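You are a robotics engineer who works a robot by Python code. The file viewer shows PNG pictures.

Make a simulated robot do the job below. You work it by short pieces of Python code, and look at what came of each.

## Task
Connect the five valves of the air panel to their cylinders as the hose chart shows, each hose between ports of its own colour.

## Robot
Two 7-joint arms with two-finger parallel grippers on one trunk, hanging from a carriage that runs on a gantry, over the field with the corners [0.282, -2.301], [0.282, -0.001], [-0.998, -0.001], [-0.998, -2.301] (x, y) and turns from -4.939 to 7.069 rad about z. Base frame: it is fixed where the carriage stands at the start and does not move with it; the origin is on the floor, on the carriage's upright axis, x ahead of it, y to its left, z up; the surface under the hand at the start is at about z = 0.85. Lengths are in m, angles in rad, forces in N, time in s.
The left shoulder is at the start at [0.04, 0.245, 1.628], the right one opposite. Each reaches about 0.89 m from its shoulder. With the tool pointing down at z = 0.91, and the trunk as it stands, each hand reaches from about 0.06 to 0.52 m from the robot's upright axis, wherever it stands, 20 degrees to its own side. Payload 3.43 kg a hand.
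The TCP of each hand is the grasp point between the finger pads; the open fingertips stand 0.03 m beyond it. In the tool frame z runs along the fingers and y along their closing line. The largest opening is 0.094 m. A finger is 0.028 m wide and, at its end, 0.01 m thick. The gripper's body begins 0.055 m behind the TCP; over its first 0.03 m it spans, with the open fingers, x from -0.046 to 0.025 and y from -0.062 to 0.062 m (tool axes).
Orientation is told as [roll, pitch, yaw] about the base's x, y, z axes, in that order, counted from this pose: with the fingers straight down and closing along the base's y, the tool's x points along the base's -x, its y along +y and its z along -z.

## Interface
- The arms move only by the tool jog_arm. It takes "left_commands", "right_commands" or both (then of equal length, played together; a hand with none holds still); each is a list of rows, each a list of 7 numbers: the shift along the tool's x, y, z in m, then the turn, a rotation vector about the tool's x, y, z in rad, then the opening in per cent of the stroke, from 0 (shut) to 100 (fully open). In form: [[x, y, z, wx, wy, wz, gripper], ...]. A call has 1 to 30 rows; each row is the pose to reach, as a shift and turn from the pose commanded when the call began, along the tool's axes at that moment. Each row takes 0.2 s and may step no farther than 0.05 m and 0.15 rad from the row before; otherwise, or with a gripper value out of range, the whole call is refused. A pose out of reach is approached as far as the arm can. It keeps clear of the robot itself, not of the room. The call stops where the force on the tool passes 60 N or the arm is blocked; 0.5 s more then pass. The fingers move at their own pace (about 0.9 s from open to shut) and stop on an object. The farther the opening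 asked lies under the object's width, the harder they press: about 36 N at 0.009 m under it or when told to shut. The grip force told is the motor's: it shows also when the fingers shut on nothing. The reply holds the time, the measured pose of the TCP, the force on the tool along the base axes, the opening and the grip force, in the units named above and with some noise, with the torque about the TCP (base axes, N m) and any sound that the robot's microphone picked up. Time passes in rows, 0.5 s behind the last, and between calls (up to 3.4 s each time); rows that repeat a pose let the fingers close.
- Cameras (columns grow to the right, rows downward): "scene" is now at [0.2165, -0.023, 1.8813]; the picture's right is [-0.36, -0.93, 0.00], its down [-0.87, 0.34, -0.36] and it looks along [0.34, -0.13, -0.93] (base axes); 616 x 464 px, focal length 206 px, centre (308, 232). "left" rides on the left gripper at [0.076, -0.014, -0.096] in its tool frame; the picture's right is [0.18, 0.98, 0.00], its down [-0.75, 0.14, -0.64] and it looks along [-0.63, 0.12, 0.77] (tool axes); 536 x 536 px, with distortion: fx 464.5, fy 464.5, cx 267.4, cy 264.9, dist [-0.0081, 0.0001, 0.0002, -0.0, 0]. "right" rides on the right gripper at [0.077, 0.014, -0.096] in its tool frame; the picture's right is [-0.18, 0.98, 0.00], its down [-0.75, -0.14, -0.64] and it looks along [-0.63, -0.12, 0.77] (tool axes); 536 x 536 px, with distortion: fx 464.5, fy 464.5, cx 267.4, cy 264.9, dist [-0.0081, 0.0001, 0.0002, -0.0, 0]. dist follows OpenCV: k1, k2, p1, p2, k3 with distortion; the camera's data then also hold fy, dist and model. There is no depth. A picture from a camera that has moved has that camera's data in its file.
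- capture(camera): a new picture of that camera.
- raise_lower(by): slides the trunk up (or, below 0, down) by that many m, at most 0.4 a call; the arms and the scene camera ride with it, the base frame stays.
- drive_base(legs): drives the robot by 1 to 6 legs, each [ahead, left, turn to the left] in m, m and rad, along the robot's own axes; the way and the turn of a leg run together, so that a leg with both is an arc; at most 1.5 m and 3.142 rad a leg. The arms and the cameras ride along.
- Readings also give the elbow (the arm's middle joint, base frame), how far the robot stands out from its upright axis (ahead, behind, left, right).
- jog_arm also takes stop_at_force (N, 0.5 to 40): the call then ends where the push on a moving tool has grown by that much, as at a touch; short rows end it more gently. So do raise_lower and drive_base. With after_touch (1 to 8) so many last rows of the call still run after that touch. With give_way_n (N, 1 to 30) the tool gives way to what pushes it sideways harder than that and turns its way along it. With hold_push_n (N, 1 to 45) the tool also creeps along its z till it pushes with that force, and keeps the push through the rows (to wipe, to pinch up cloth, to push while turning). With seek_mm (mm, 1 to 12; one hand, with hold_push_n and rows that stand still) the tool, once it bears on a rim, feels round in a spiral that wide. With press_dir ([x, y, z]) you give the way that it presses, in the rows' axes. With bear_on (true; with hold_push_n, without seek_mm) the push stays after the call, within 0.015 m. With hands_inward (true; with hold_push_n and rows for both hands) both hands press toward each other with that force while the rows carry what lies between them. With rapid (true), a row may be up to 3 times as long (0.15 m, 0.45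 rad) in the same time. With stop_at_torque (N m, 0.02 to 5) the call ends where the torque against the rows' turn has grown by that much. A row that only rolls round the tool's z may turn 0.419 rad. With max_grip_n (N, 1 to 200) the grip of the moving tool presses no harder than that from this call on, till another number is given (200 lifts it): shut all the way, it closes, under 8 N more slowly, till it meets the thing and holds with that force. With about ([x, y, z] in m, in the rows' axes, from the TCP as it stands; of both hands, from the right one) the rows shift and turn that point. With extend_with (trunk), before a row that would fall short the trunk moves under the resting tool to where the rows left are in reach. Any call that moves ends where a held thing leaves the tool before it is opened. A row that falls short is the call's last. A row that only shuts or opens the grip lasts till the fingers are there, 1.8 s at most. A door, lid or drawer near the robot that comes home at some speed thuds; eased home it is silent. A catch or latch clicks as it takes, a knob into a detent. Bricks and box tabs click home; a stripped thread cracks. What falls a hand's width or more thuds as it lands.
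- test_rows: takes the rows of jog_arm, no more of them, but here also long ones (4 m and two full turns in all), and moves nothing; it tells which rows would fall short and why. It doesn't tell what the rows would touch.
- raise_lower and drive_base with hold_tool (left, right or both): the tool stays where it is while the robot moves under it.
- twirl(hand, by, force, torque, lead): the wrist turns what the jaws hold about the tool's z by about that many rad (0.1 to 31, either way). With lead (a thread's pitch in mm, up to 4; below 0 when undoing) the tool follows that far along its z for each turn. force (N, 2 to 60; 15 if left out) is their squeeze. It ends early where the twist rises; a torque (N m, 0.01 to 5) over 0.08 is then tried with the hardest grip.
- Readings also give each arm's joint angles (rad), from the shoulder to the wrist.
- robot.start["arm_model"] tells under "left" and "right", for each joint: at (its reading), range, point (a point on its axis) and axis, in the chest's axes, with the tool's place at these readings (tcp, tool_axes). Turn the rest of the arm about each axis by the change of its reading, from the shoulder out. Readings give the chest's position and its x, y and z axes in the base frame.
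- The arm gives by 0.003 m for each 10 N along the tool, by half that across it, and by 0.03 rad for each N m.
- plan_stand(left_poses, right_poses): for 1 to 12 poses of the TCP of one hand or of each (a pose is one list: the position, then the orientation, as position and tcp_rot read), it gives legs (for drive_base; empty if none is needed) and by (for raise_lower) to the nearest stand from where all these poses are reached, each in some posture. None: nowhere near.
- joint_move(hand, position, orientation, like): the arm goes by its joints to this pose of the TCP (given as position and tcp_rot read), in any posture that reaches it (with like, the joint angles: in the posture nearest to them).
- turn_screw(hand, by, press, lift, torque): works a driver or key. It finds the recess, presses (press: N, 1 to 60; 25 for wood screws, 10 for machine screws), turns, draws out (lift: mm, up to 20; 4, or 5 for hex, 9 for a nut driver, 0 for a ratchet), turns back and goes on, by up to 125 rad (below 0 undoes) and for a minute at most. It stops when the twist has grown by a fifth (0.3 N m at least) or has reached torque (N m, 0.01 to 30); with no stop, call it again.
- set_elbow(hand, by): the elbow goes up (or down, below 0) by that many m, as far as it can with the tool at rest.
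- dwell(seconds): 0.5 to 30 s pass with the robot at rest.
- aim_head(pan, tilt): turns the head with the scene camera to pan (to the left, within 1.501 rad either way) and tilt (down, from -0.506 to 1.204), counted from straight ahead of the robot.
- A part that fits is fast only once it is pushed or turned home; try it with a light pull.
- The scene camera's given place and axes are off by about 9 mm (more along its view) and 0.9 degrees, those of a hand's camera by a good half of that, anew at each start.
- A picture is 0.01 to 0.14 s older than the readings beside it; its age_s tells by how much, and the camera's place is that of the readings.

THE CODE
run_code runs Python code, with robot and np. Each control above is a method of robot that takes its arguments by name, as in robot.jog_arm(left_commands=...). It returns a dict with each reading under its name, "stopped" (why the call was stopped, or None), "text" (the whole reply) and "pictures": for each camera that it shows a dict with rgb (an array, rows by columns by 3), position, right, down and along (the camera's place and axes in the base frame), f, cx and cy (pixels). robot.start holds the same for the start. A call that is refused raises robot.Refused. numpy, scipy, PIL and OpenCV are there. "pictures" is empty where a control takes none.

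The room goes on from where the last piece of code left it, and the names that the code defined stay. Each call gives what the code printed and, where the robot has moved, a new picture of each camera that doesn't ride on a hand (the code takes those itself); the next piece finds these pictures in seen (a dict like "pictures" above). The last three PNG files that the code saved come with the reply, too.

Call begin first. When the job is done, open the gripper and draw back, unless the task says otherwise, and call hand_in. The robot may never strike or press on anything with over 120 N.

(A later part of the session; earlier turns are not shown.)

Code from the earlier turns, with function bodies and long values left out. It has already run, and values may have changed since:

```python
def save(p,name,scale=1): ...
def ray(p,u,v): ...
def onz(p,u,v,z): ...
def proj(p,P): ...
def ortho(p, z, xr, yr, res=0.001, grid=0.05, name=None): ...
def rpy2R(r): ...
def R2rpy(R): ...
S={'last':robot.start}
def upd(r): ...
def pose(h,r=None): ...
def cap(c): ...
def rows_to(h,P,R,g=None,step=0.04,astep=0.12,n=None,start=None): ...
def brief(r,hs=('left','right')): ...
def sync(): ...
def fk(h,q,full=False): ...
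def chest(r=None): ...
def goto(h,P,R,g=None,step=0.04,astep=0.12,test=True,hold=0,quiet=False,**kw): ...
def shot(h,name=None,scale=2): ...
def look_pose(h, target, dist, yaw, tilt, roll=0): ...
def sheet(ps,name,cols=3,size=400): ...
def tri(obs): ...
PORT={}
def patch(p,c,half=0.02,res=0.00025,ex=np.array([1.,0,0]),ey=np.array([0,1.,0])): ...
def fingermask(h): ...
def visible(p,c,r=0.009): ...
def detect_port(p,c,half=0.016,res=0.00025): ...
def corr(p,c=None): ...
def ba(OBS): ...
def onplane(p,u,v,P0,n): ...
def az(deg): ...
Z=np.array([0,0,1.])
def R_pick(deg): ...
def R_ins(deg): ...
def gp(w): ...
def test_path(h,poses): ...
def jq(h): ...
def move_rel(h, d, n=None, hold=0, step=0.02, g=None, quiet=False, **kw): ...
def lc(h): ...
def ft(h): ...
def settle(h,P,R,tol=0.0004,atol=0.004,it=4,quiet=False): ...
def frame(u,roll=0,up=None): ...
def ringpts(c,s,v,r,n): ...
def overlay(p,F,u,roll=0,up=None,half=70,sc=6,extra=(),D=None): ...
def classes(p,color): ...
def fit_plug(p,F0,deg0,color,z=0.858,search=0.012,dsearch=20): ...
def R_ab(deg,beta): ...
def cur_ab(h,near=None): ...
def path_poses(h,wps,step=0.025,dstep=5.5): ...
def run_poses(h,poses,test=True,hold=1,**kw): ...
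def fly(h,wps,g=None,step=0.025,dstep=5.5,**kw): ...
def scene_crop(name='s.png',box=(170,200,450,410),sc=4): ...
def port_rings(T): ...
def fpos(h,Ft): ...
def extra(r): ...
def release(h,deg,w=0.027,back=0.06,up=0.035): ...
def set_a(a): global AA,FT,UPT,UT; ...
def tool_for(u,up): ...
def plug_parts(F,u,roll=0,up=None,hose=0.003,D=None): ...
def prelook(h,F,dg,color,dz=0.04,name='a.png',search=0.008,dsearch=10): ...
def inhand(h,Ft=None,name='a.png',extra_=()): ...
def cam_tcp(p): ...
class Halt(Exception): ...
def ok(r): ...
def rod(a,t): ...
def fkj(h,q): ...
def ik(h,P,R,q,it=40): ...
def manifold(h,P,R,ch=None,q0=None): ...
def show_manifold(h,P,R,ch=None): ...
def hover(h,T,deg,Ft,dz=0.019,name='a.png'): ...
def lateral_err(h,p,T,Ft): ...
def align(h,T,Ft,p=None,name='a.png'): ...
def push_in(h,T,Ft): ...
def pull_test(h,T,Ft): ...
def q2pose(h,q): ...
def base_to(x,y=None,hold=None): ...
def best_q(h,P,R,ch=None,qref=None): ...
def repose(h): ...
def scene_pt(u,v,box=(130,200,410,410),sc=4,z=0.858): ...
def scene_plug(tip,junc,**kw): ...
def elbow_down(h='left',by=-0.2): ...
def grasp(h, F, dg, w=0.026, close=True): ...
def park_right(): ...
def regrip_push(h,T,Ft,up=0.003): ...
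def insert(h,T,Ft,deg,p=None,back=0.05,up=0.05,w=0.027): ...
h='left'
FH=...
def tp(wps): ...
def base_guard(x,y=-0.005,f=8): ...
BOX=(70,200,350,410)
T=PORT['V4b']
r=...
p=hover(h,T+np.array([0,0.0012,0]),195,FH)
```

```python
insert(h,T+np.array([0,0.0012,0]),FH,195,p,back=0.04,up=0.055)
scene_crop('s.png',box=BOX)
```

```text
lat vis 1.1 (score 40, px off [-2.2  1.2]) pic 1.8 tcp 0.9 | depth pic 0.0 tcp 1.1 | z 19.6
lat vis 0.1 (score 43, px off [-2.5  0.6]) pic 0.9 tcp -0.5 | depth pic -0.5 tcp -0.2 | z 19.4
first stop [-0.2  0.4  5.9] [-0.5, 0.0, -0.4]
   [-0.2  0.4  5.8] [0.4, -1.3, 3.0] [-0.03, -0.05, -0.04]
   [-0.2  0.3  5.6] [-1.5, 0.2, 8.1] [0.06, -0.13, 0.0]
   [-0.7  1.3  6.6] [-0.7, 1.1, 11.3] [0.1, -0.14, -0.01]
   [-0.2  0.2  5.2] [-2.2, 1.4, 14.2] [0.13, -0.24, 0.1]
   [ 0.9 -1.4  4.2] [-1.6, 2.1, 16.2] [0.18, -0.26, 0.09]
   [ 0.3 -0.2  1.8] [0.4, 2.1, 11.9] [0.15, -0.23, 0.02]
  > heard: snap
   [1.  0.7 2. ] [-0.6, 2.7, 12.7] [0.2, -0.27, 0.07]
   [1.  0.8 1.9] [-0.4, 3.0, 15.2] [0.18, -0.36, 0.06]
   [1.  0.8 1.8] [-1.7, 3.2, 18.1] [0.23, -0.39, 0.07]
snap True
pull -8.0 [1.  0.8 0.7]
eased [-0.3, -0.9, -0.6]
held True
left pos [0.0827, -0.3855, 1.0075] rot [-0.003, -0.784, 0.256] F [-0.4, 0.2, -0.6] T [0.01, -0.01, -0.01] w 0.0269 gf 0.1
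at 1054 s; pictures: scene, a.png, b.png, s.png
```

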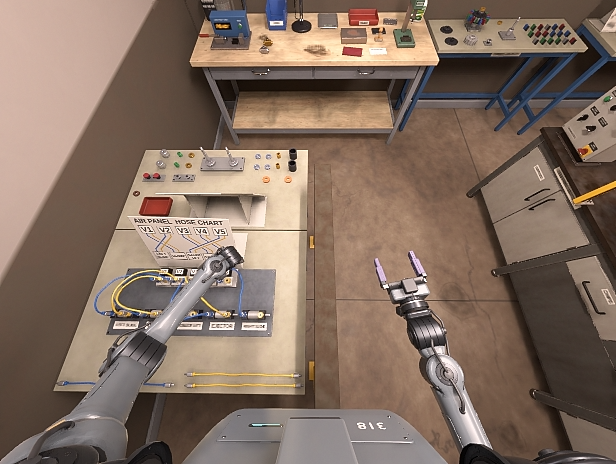

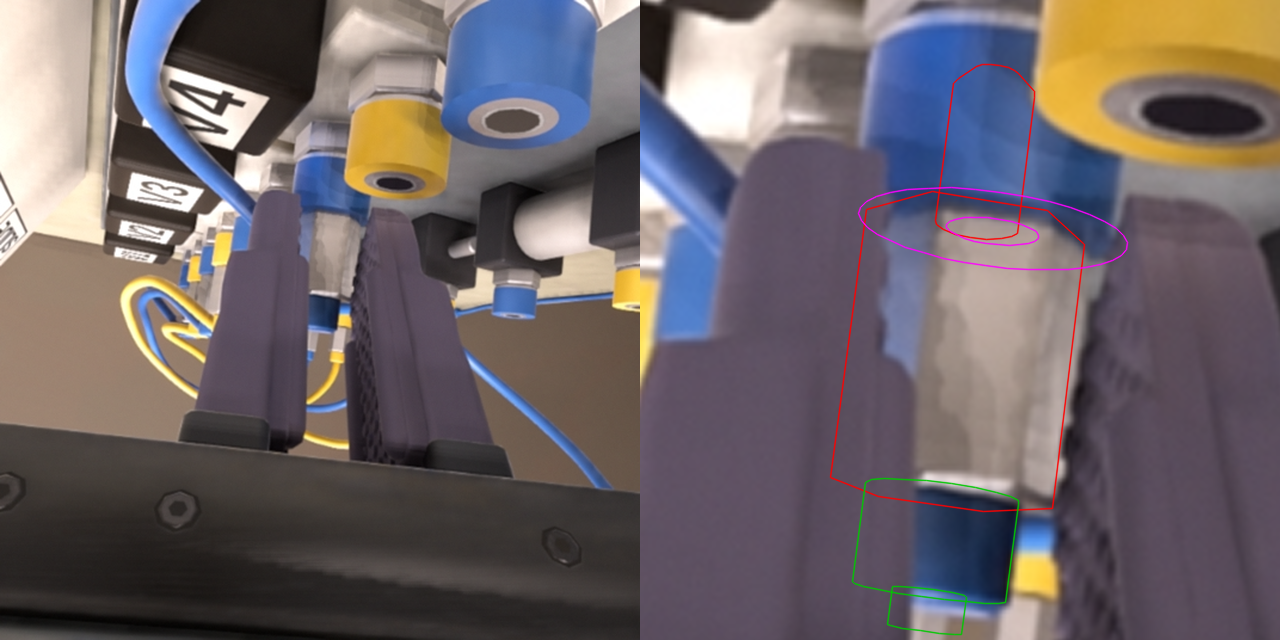

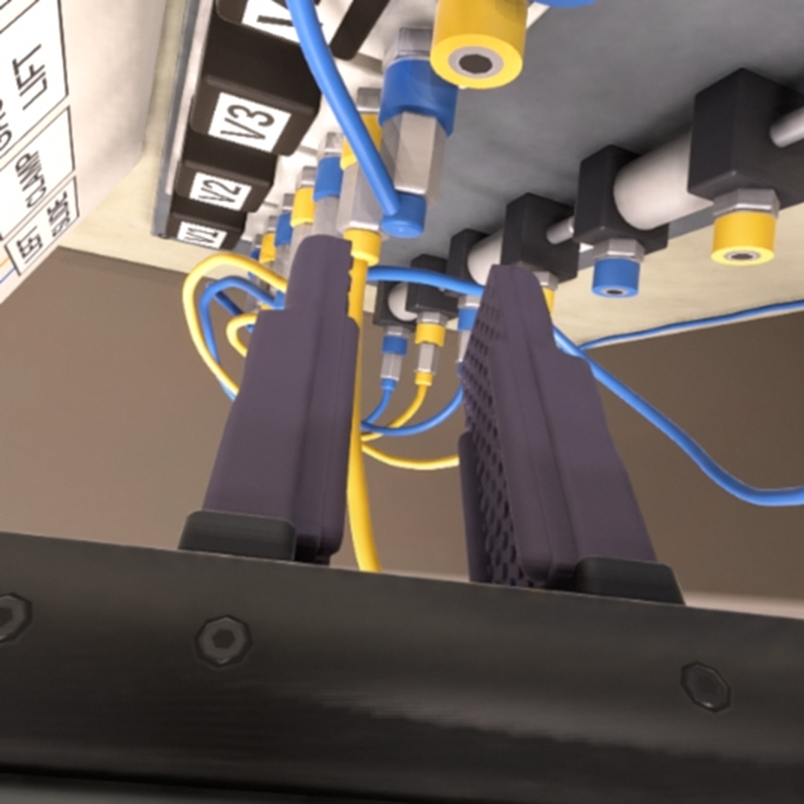

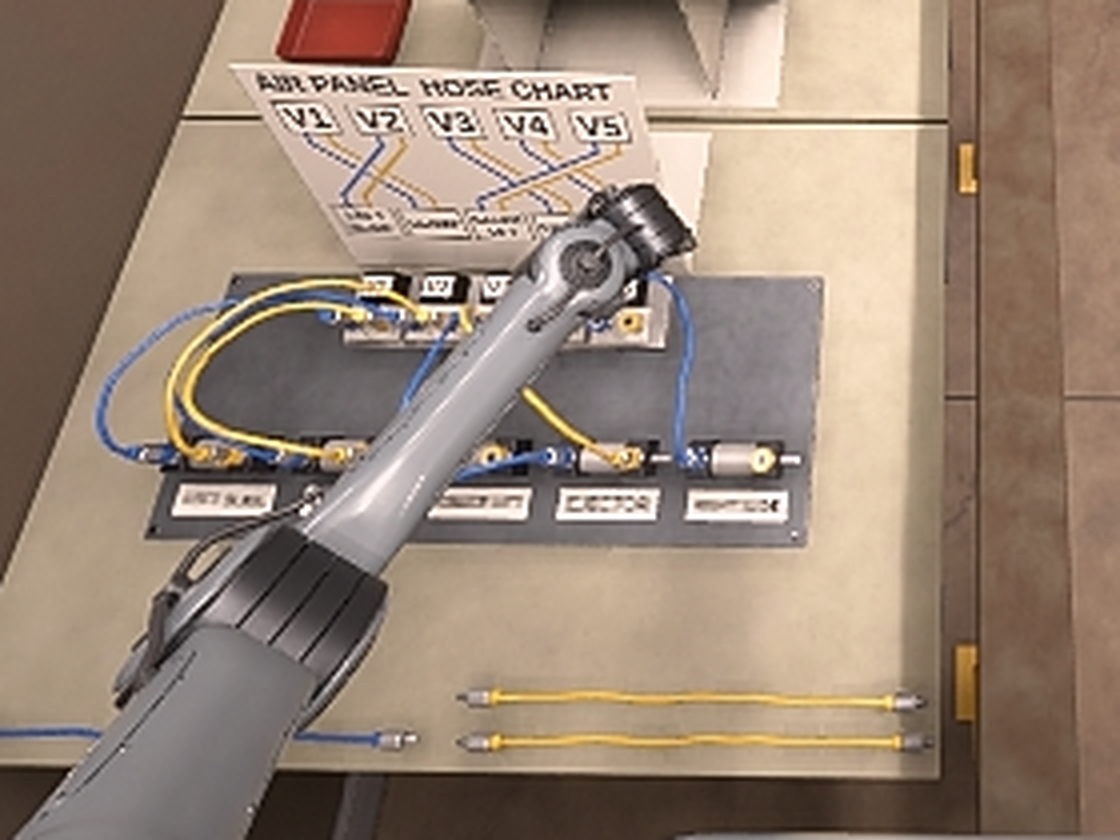

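```python
r=fly(h,[((0.05,-0.375,1.06),185,70),((0.0,-0.33,1.15),150,45)],g=40); jq(h)
shot(h,'b.png',1.5)
r=fly(h,[((0.0,-0.14,1.14),95,50),((0.03,-0.06,1.02),50,40)]); elbow_down()
scene_crop('s.png',box=BOX)
```

```text
left pos [-0.0001, -0.3331, 1.1894] rot [0.004, -0.001, -0.519] F [-0.3, 0.2, 0.1] T [-0.03, 0.01, 0.0] w 0.038 gf 0.0
left q [-0.213, -0.086, 0.34, 2.138, -0.033, -1.913, 0.724] elbow [-0.1219, -0.0047, 1.2875]
TEST: left hand would fall short: row 8, 15, 16, 17, 18, 19, 20 (row 8: the arm would meet the robot's body; short by 0.007 m and 0.035 rad; another posture of the arm reaches the last pose; with extend_with the robot looks for a place from which the rows are in reach) 20
left q [-0.211, -0.084, 0.34, 2.138, -0.033, -1.913, 0.726] elbow [-0.1219, -0.0047, 1.2875]
at 1058 s; pictures: scene, b.png, s.png
```

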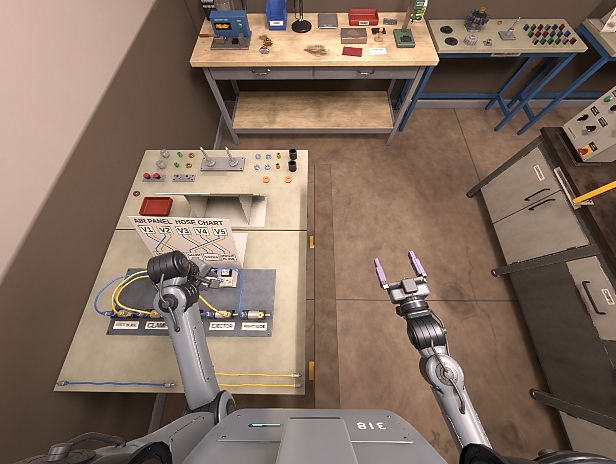

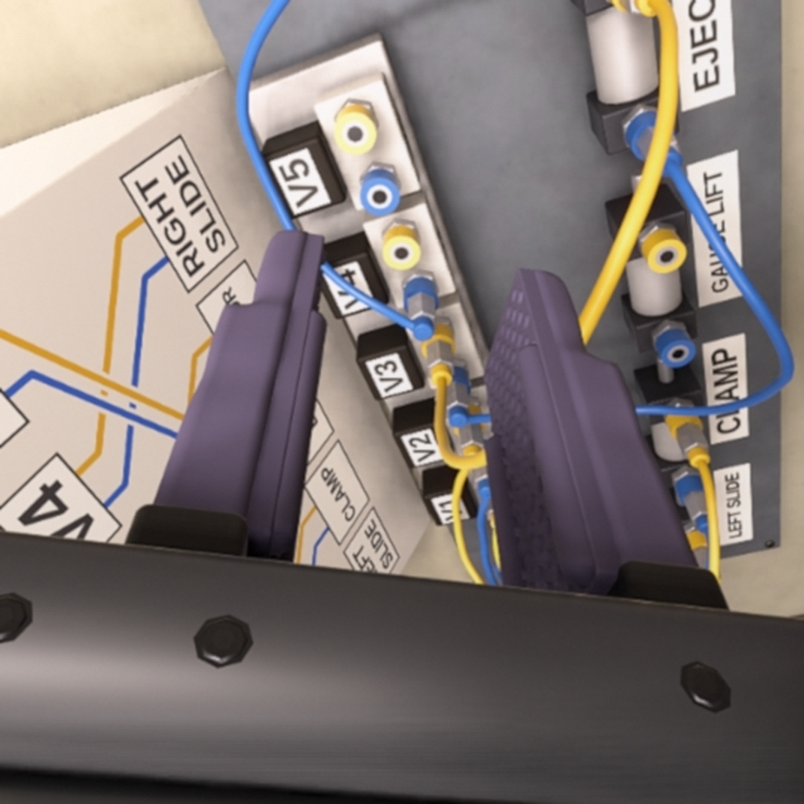

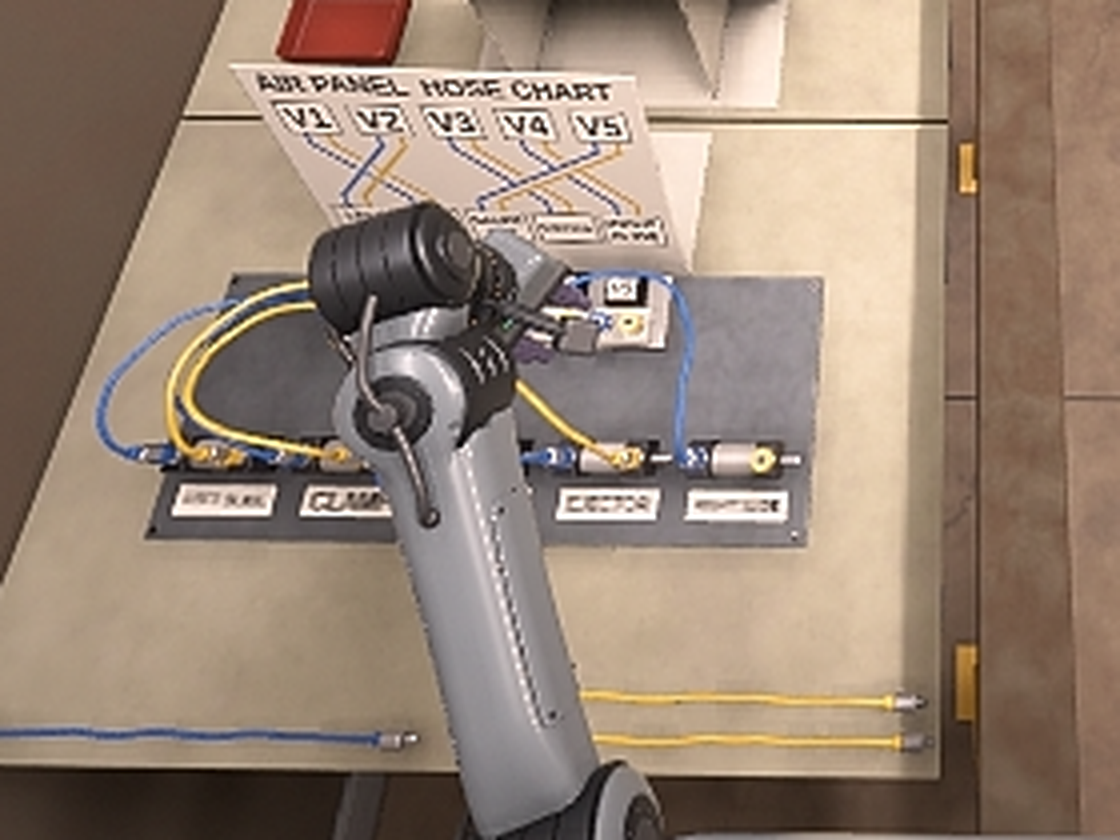

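```python
wp=[((0.10,-0.20,1.17),100,50),((0.14,-0.07,1.10),50,35),((0.13,0.005,0.96),10,20)]
tp(wp)
r=fly(h,wp,g=65); elbow_down()
if r is not None:
    F,dg=prelook(h,(0.168,0.005),0,'y')
```

```text
28 left hand would fall short: row 4, 5, 6, 7, 8, 9, 10, 11, 12, 13, 14, 15, 16, 17, 18, 19, 20, 21, 22, 23, 24, 25, 26, 27, 28 (row 4: the arm would meet the robot's body; short by 0.015 m and 0.087 rad; another posture of the arm reaches the last pose; with ext
TEST: left hand would fall short: row 4, 5, 6, 7, 8, 9, 10, 11, 12, 13, 14, 15, 16, 17, 18, 19, 20, 21, 22, 23, 24, 25, 26, 27, 28 (row 4: the arm would meet the robot's body; short by 0.015 m and 0.087 rad; another posture of the arm reaches the last pose; with extend_with the robot looks for a place from which the rows are in reach) 28
left q [-0.213, -0.084, 0.34, 2.138, -0.033, -1.913, 0.726] elbow [-0.1219, -0.0047, 1.2875]
at 1059 s; pictures: scene
```

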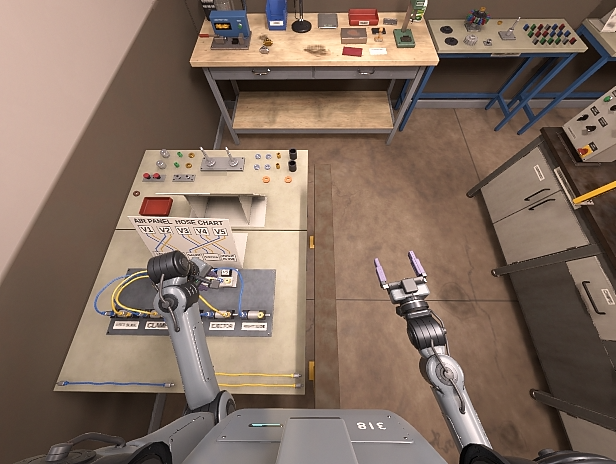

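```python
elbow_down(by=0.03)
tp(wp)
tp([((0.0,-0.14,1.14),95,50),((0.03,-0.06,1.02),50,40),((0.13,0.005,0.96),10,20)])
```

```text
left q [-0.211, 0.417, -0.145, 2.091, 1.026, -2.002, 0.305] elbow [0.0315, -0.0095, 1.3118]
28 left hand would fall short: row 4, 5, 6, 7, 8, 9, 10, 11, 12, 13, 14, 15, 16, 17, 18, 19, 20, 21, 22, 23, 24, 25, 26, 27, 28 (row 4: the arm would meet the robot's body; short by 0.016 m and 0.087 rad; another posture of the arm reaches the last pose; with ext
29 left hand would fall short: row 8, 13, 14, 15, 16, 17, 18, 19, 20, 21, 22, 23, 24, 25, 26, 27, 28, 29 (row 8: the arm would meet the robot's body; short by 0.017 m and 0.087 rad; another posture of the arm reaches the last pose; with extend_with the robot look
at 1060 s; pictures: scene
```

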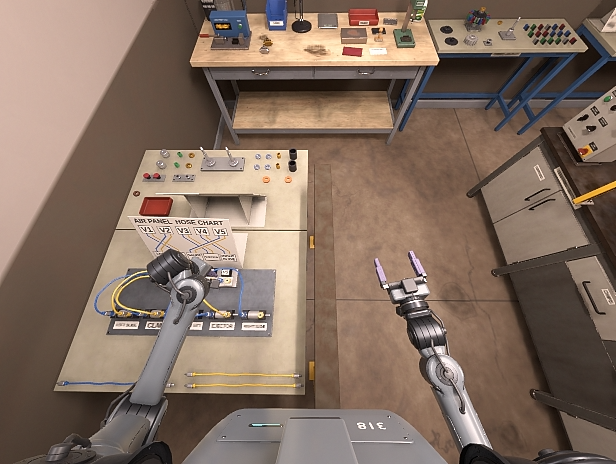

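```python
opts=[[((-0.02,-0.30,1.13),130,70),((-0.04,-0.16,1.09),100,70),((-0.02,-0.08,1.02),70,55),((0.06,-0.04,1.02),45,40)],
[((-0.04,-0.32,1.10),140,60),((-0.06,-0.16,1.07),100,65),((-0.04,-0.09,1.02),85,65),((0.06,-0.04,1.02),45,40)],
[((-0.02,-0.33,1.14),110,65),((-0.03,-0.16,1.10),90,70),((-0.04,-0.09,1.02),85,65),((0.06,-0.04,1.02),45,40)]]
for o in opts: tp(o)
```

```text
25 every row is in reach
25 every row is in reach
30 every row is in reach
at 1060 s; pictures: scene
```

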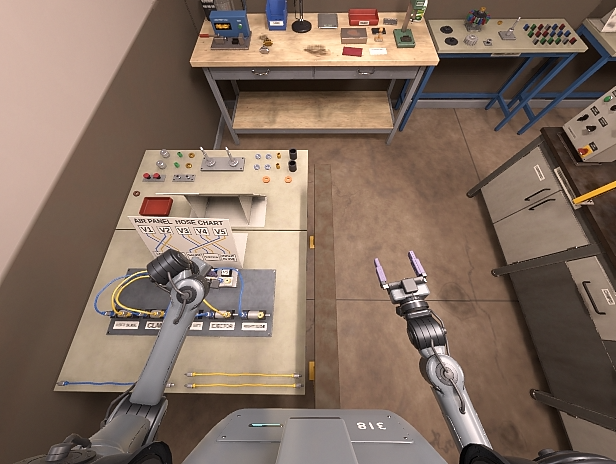

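```python
r=fly(h,opts[0],g=40); elbow_down()
base_to(-0.38,-0.005)
r=fly(h,[((0.12,0.005,0.95),10,20)],g=65); jq(h)
if r is not None:
    F,dg=prelook(h,(0.168,0.005),0,'y')
```

```text
left pos [0.0539, -0.0436, 1.0563] rot [0.0, 0.085, -2.357] F [0.6, 0.3, 0.3] T [0.0, -0.02, -0.01] w 0.038 gf 0.0
left q [-1.155, 1.098, -0.082, 2.077, -0.424, -0.738, 0.555] elbow [0.1976, 0.0858, 1.5353]
base [-0.3781, -0.0056, -1.561] None
left pos [0.1017, 0.0003, 0.9844] rot [-0.004, 0.438, -2.968] F [-0.6, 0.4, 0.4] T [0.01, -0.02, 0.0] w 0.0609 gf 0.0
left q [-0.764, 1.096, -0.686, 1.761, 0.047, -0.955, -0.241] elbow [0.1601, 0.0624, 1.4824]
left pos [0.1391, 0.0051, 0.9209] rot [0.004, 0.787, -3.141] F [-1.5, 0.1, -0.4] T [-0.02, 0.03, 0.03] w 0.0609 gf 0.0
fit [0.1679 0.0045 0.858 ] 0.5 -5.9
left q [-0.398, 0.84, -1.176, 1.292, 0.597, -1.096, -0.667] elbow [0.0996, 0.0485, 1.3911]
at 1073 s; pictures: scene, a.png
```

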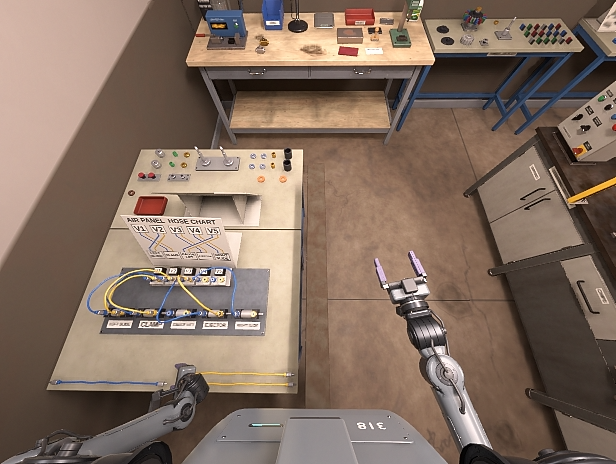

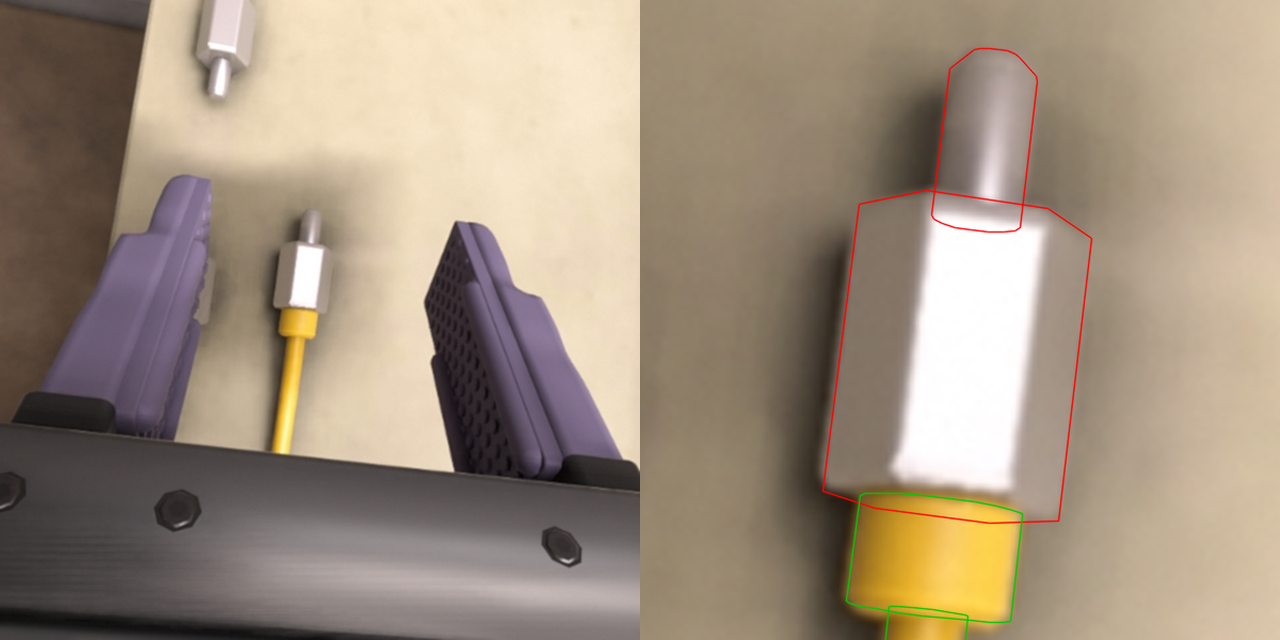

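```python
r=grasp(h,F,dg,0.026)
if r is not None:
    r=fly(h,[((F[0],F[1],0.895),dg,0),((0.20,-0.085,0.95),0,20)]); jq(h)
    inhand(h,FH,'a.png')
    BOX=(60,200,340,410)
    scene_crop('s.png',box=BOX)
```

```text
lc [0.1481 0.0053 0.8521] err [-1.8  0.3  1. ] None
left pos [0.1372, 0.0052, 0.8834] rot [0.006, 0.779, -3.131] F [0.1, 1.6, 0.9] T [-0.01, 0.01, 0.04] w 0.0168 gf 36.6
left pos [0.1811, -0.0849, 0.9836] rot [-0.004, 0.44, 3.142] F [-1.1, 0.5, -0.2] T [0.0, -0.02, 0.02] w 0.0168 gf 36.0
left q [-0.642, 1.175, -0.602, 1.625, -0.155, -0.791, -0.314] elbow [0.1707, 0.0294, 1.4878]
at 1080 s; pictures: scene, a.png, s.png
```

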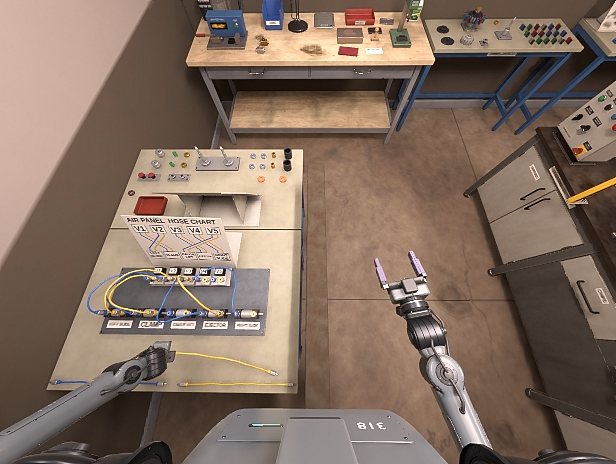

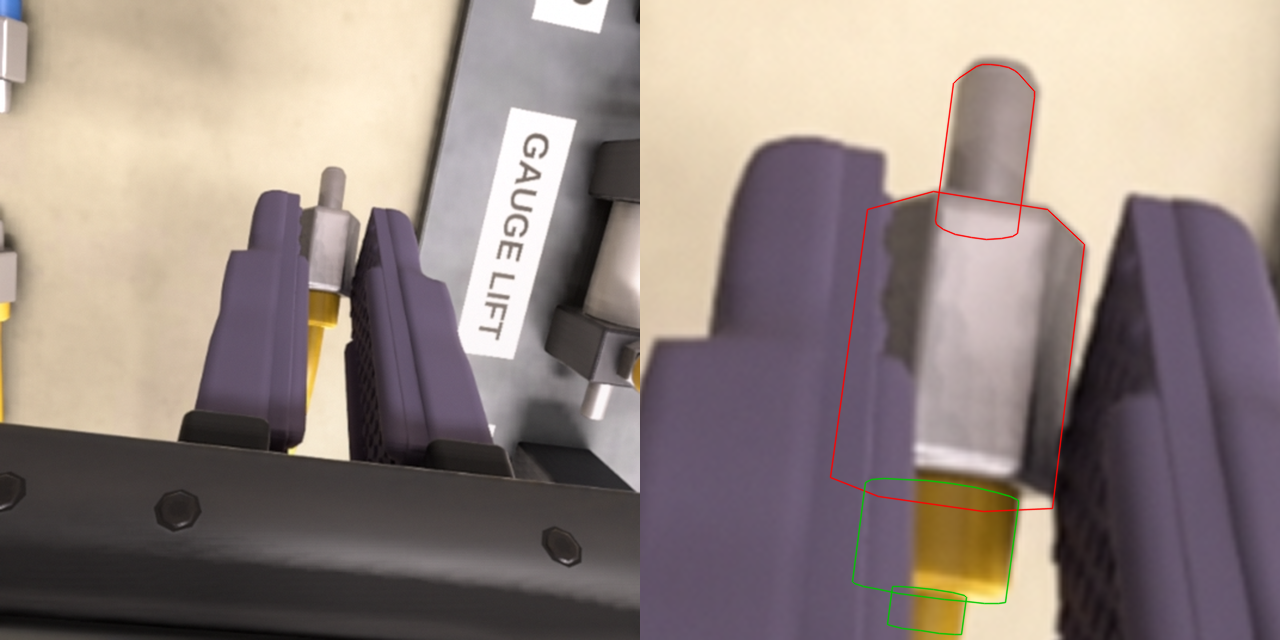

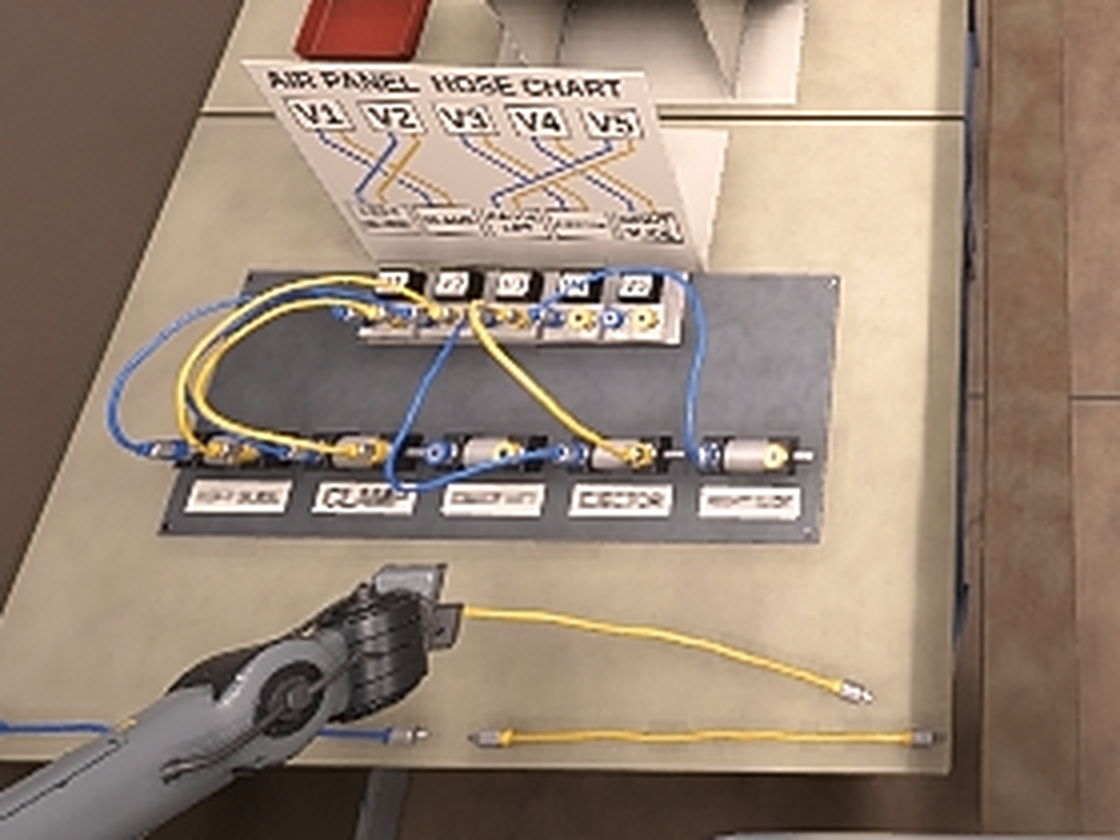

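```python
elbow_down()
wp=[((0.04,-0.12,1.03),35,45),((-0.09,-0.19,1.09),80,70)]
tp(wp)
r=fly(h,wp); elbow_down()
if r is not None:
    base_to(-0.51,-0.005); print(fpos(h,FH))
    BOX=(50,180,330,390)
    scene_crop('s.png',box=(50,200,330,410)); shot(h,'b.png',1.2)
```

```text
left q [-0.485, -0.169, 0.836, 1.625, 0.089, -0.853, -2.435] elbow [-0.1698, 0.096, 1.3165]
18 every row is in reach
left pos [-0.0863, -0.1798, 1.1263] rot [-0.002, -0.439, -1.743] F [-0.8, 0.0, 0.0] T [-0.01, 0.01, 0.02] w 0.0168 gf 35.7
left q [-0.953, -0.15, 0.431, 2.307, -0.723, -0.817, 0.171] elbow [-0.1722, 0.2145, 1.4031]
base [-0.5142, -0.0048, -1.563] None
[-0.22079052 -0.19069646  1.08974747]
at 1094 s; pictures: scene, s.png, b.png
```

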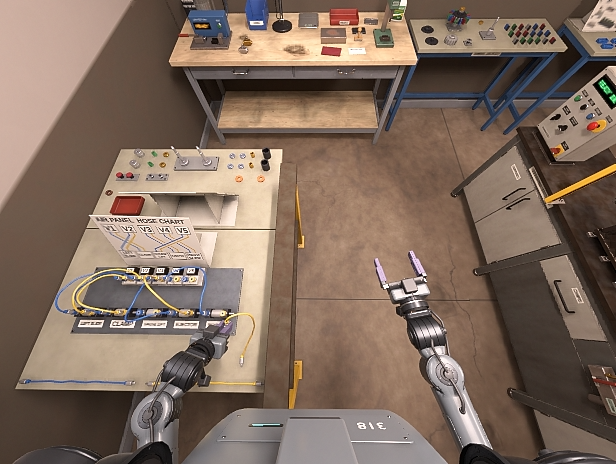

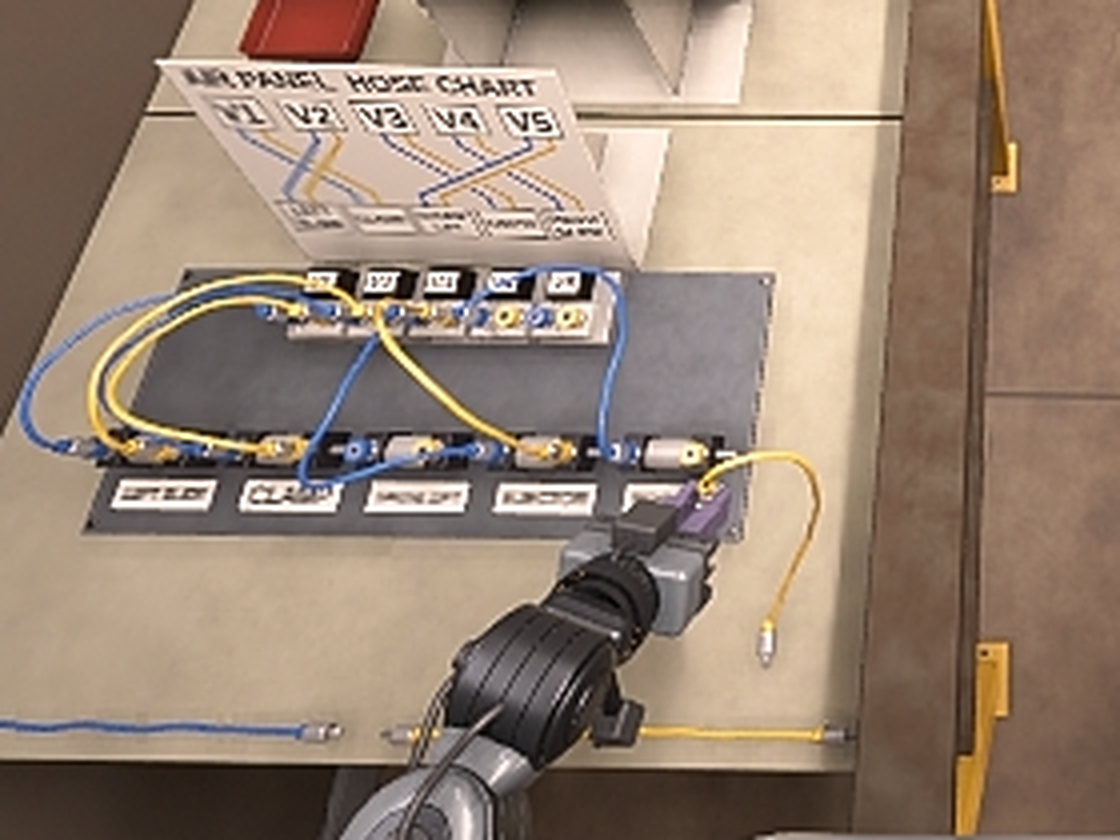

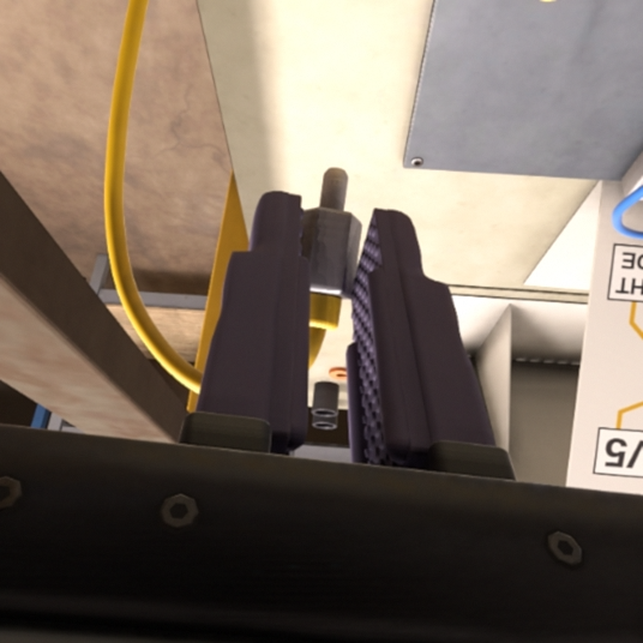

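```python
for o in [[((-0.10,-0.08,1.11),90,60),((0.05,-0.05,1.15),110,55),((0.16,-0.04,1.20),130,50),((0.16,-0.04,1.25),140,45)],
          [((-0.10,-0.10,1.11),85,65),((0.05,-0.04,1.15),90,60),((0.16,-0.02,1.25),100,60)],
          [((-0.10,-0.10,1.11),100,65),((0.05,-0.06,1.15),130,50),((0.12,-0.06,1.25),160,30)]]:
    tp(o)
```

```text
22 every row is in reach
21 every row is in reach
21 every row is in reach
at 1094 s; pictures: scene
```

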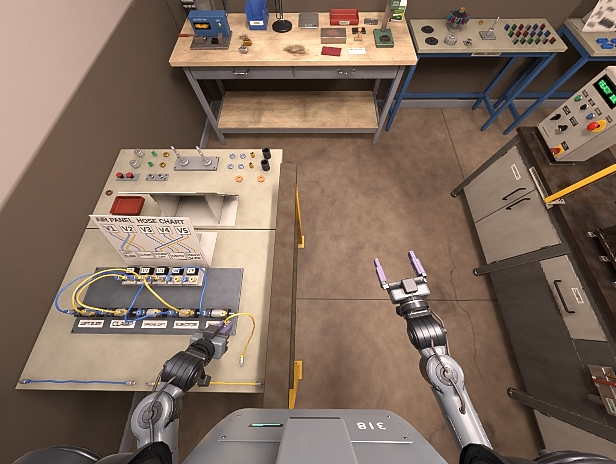

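```python
r=fly(h,[((-0.10,-0.10,1.12),100,65),((0.05,-0.06,1.18),130,50),((0.14,-0.05,1.25),160,30)],step=0.018); jq(h)
upd(robot.dwell(seconds=2))
BOX=(30,200,310,410)
scene_crop('s.png',box=BOX); shot(h,'b.png',1.2)
```

```text
left pos [0.1539, -0.0553, 1.2859] rot [0.002, 0.259, -0.351] F [0.4, -1.3, -0.2] T [-0.02, 0.04, 0.0] w 0.0168 gf 36.0
left q [-0.33, 2.199, -1.384, 1.772, 0.133, 0.646, 2.937] elbow [0.0267, -0.103, 1.7878]
at 1106 s; pictures: scene, s.png, b.png
```

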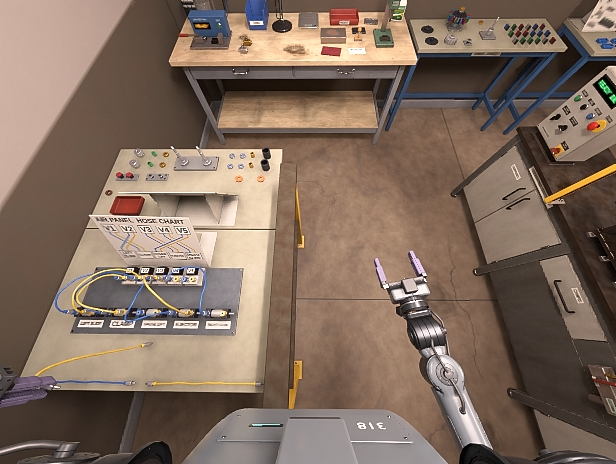

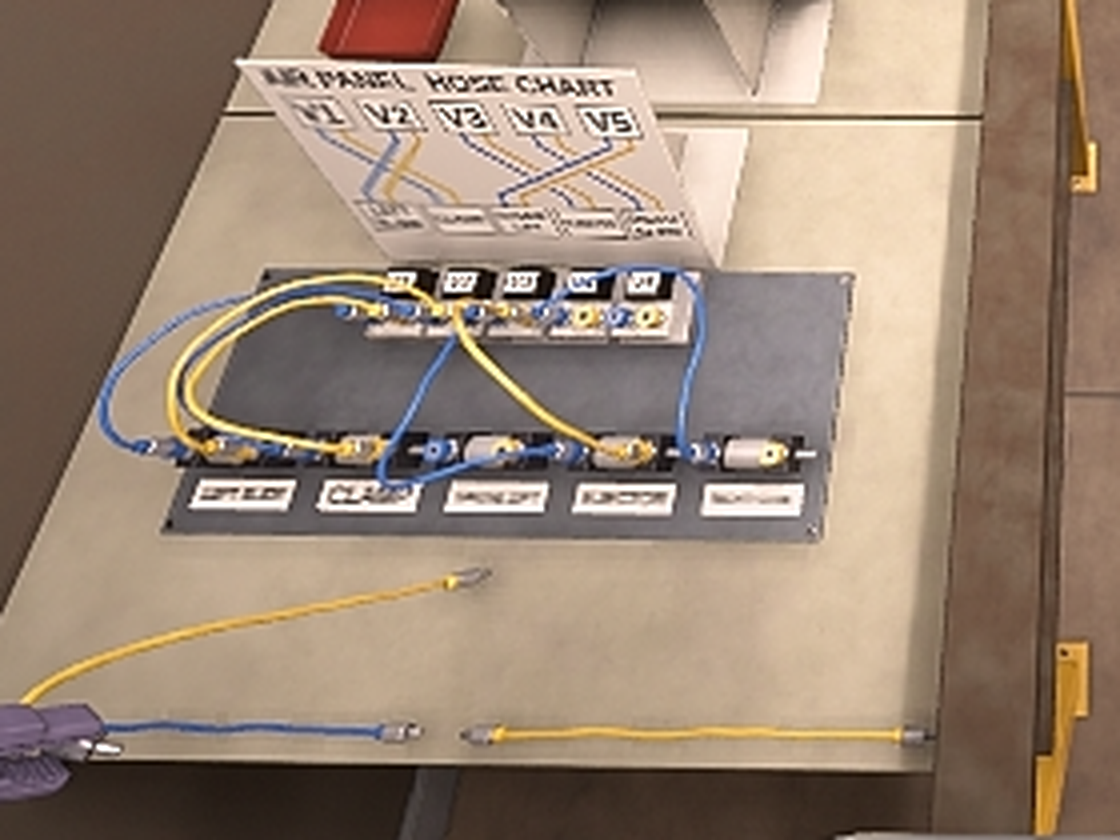

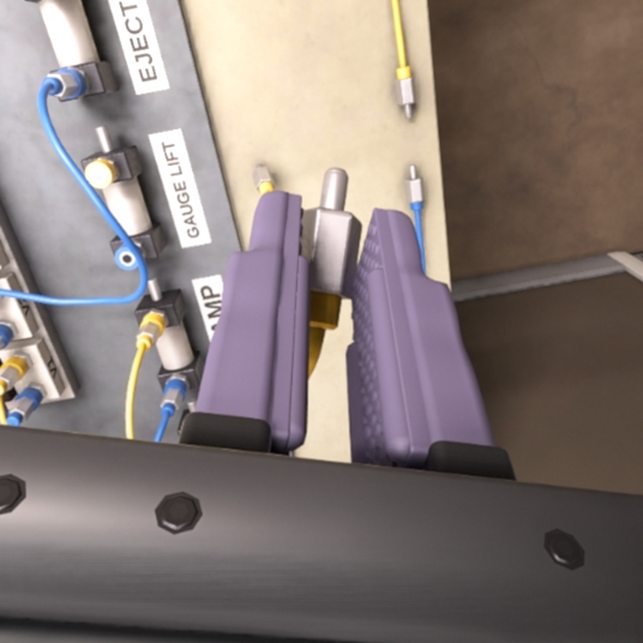

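```python
wp=[((0.09,-0.03,1.21),160,30),((-0.04,-0.03,1.11),155,35),((-0.17,-0.06,1.0),150,40)]
tp(wp)
r=fly(h,wp,step=0.015); jq(h); elbow_down()
scene_crop('s.png',box=BOX)
```

```text
17 every row is in reach
left pos [-0.1653, -0.0634, 1.0378] rot [-0.002, 0.092, -0.523] F [0.2, -0.2, -1.0] T [-0.01, 0.01, 0.0] w 0.0168 gf 36.3
left q [-0.213, 1.342, -1.197, 2.054, -0.246, -0.616, 2.686] elbow [0.0582, -0.027, 1.5203]
left q [-0.845, -0.054, 0.588, 2.004, -1.08, -1.063, 1.58] elbow [-0.2697, 0.1936, 1.3785]
at 1115 s; pictures: scene, s.png
```

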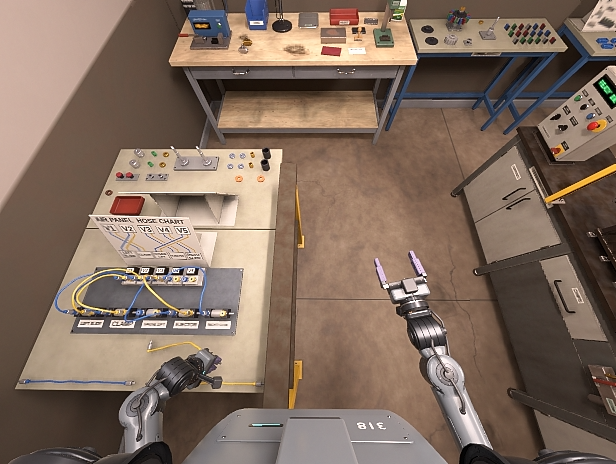

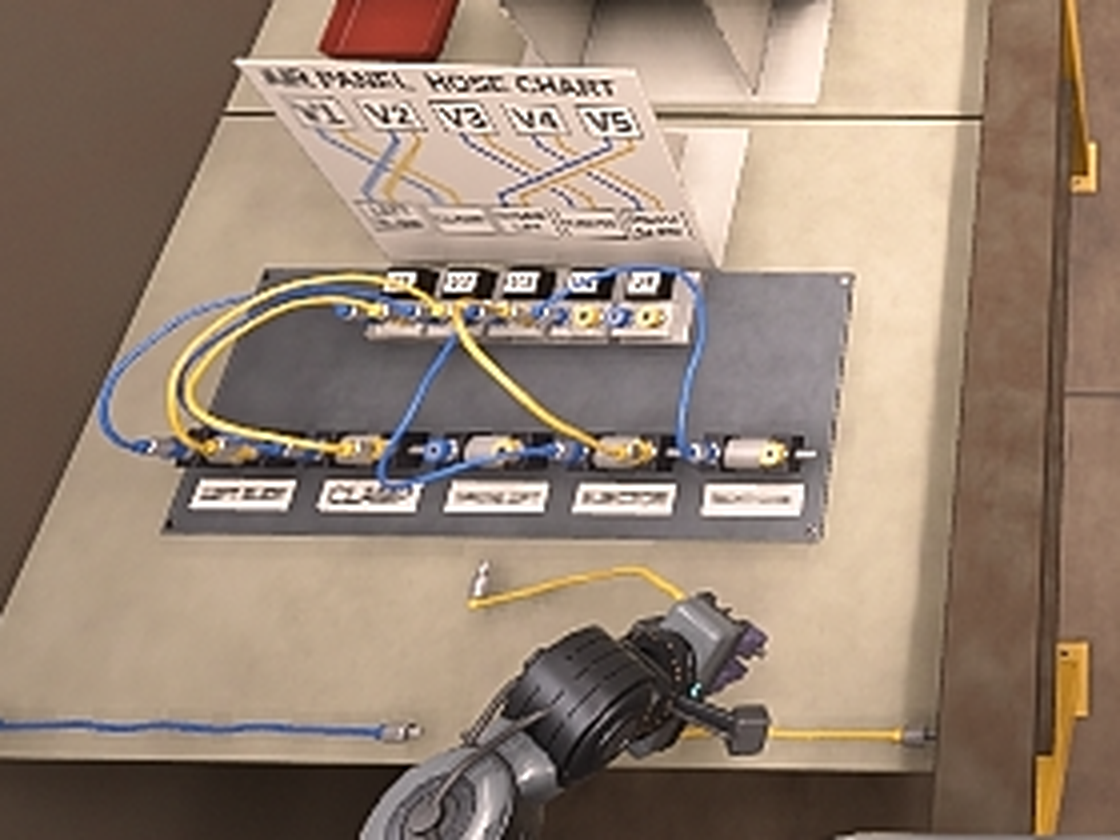

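```python
wp=[((-0.29,-0.04,0.94),155,35)]
tp(wp)
r=fly(h,wp,step=0.012); jq(h)
scene_crop('s.png',box=BOX)
```

```text
6 every row is in reach
left pos [-0.2822, -0.0432, 0.9755] rot [-0.001, 0.175, -0.443] F [-0.1, 0.2, 0.0] T [0.0, 0.03, -0.04] w 0.0168 gf 35.8
left q [-0.923, -0.093, 0.194, 1.876, -0.464, -1.011, 1.312] elbow [-0.2931, 0.2095, 1.395]
at 1118 s; pictures: scene, s.png
```

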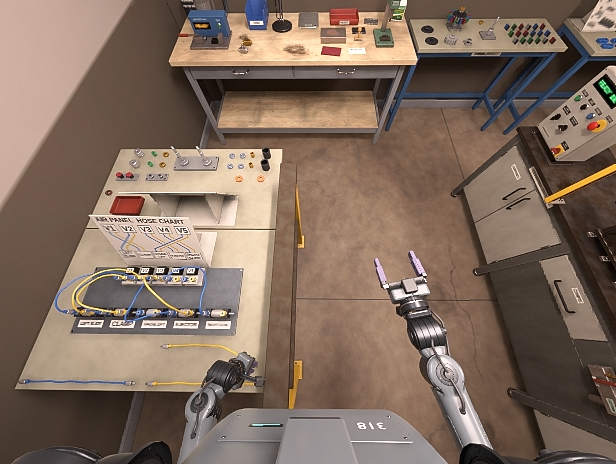

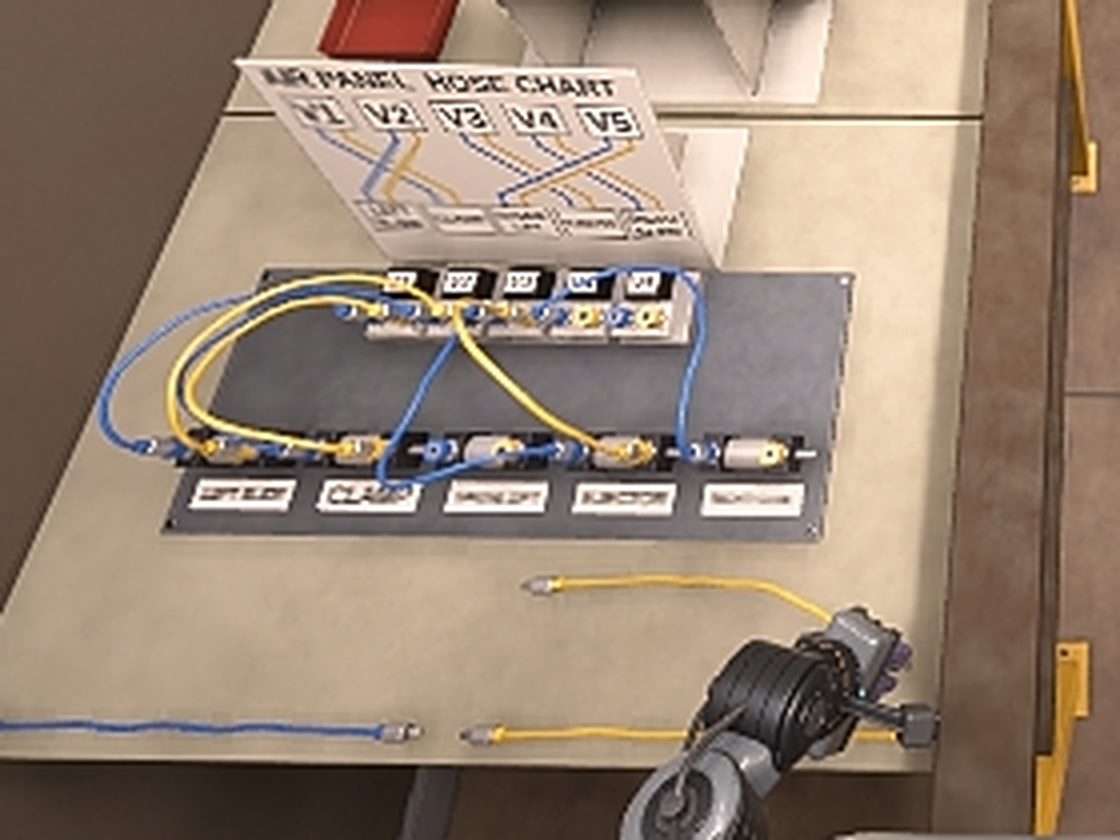

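```python
T=PORT['C5y']
r=fly(h,[((-0.23,-0.11,0.98),130,65),((-0.16,-0.19,0.975),105,88),(T+0.04*Z,100,90)],step=0.015); jq(h)
if r is not None:
    p=hover(h,T,100,FH)
    scene_crop('s.png',box=BOX)
```

```text
left pos [-0.1317, -0.2032, 0.9945] rot [-0.004, -0.785, -1.389] F [0.8, -0.7, 0.3] T [0.03, 0.0, 0.0] w 0.0168 gf 35.7
left q [-0.791, 0.634, -0.365, 1.688, 0.468, -0.175, 0.7] elbow [-0.079, 0.1342, 1.405]
settle 1 [1.5 0.4 1.6] [-0.001 -0.006 -0.004]
at 1125 s; pictures: scene, a.png, s.png
```

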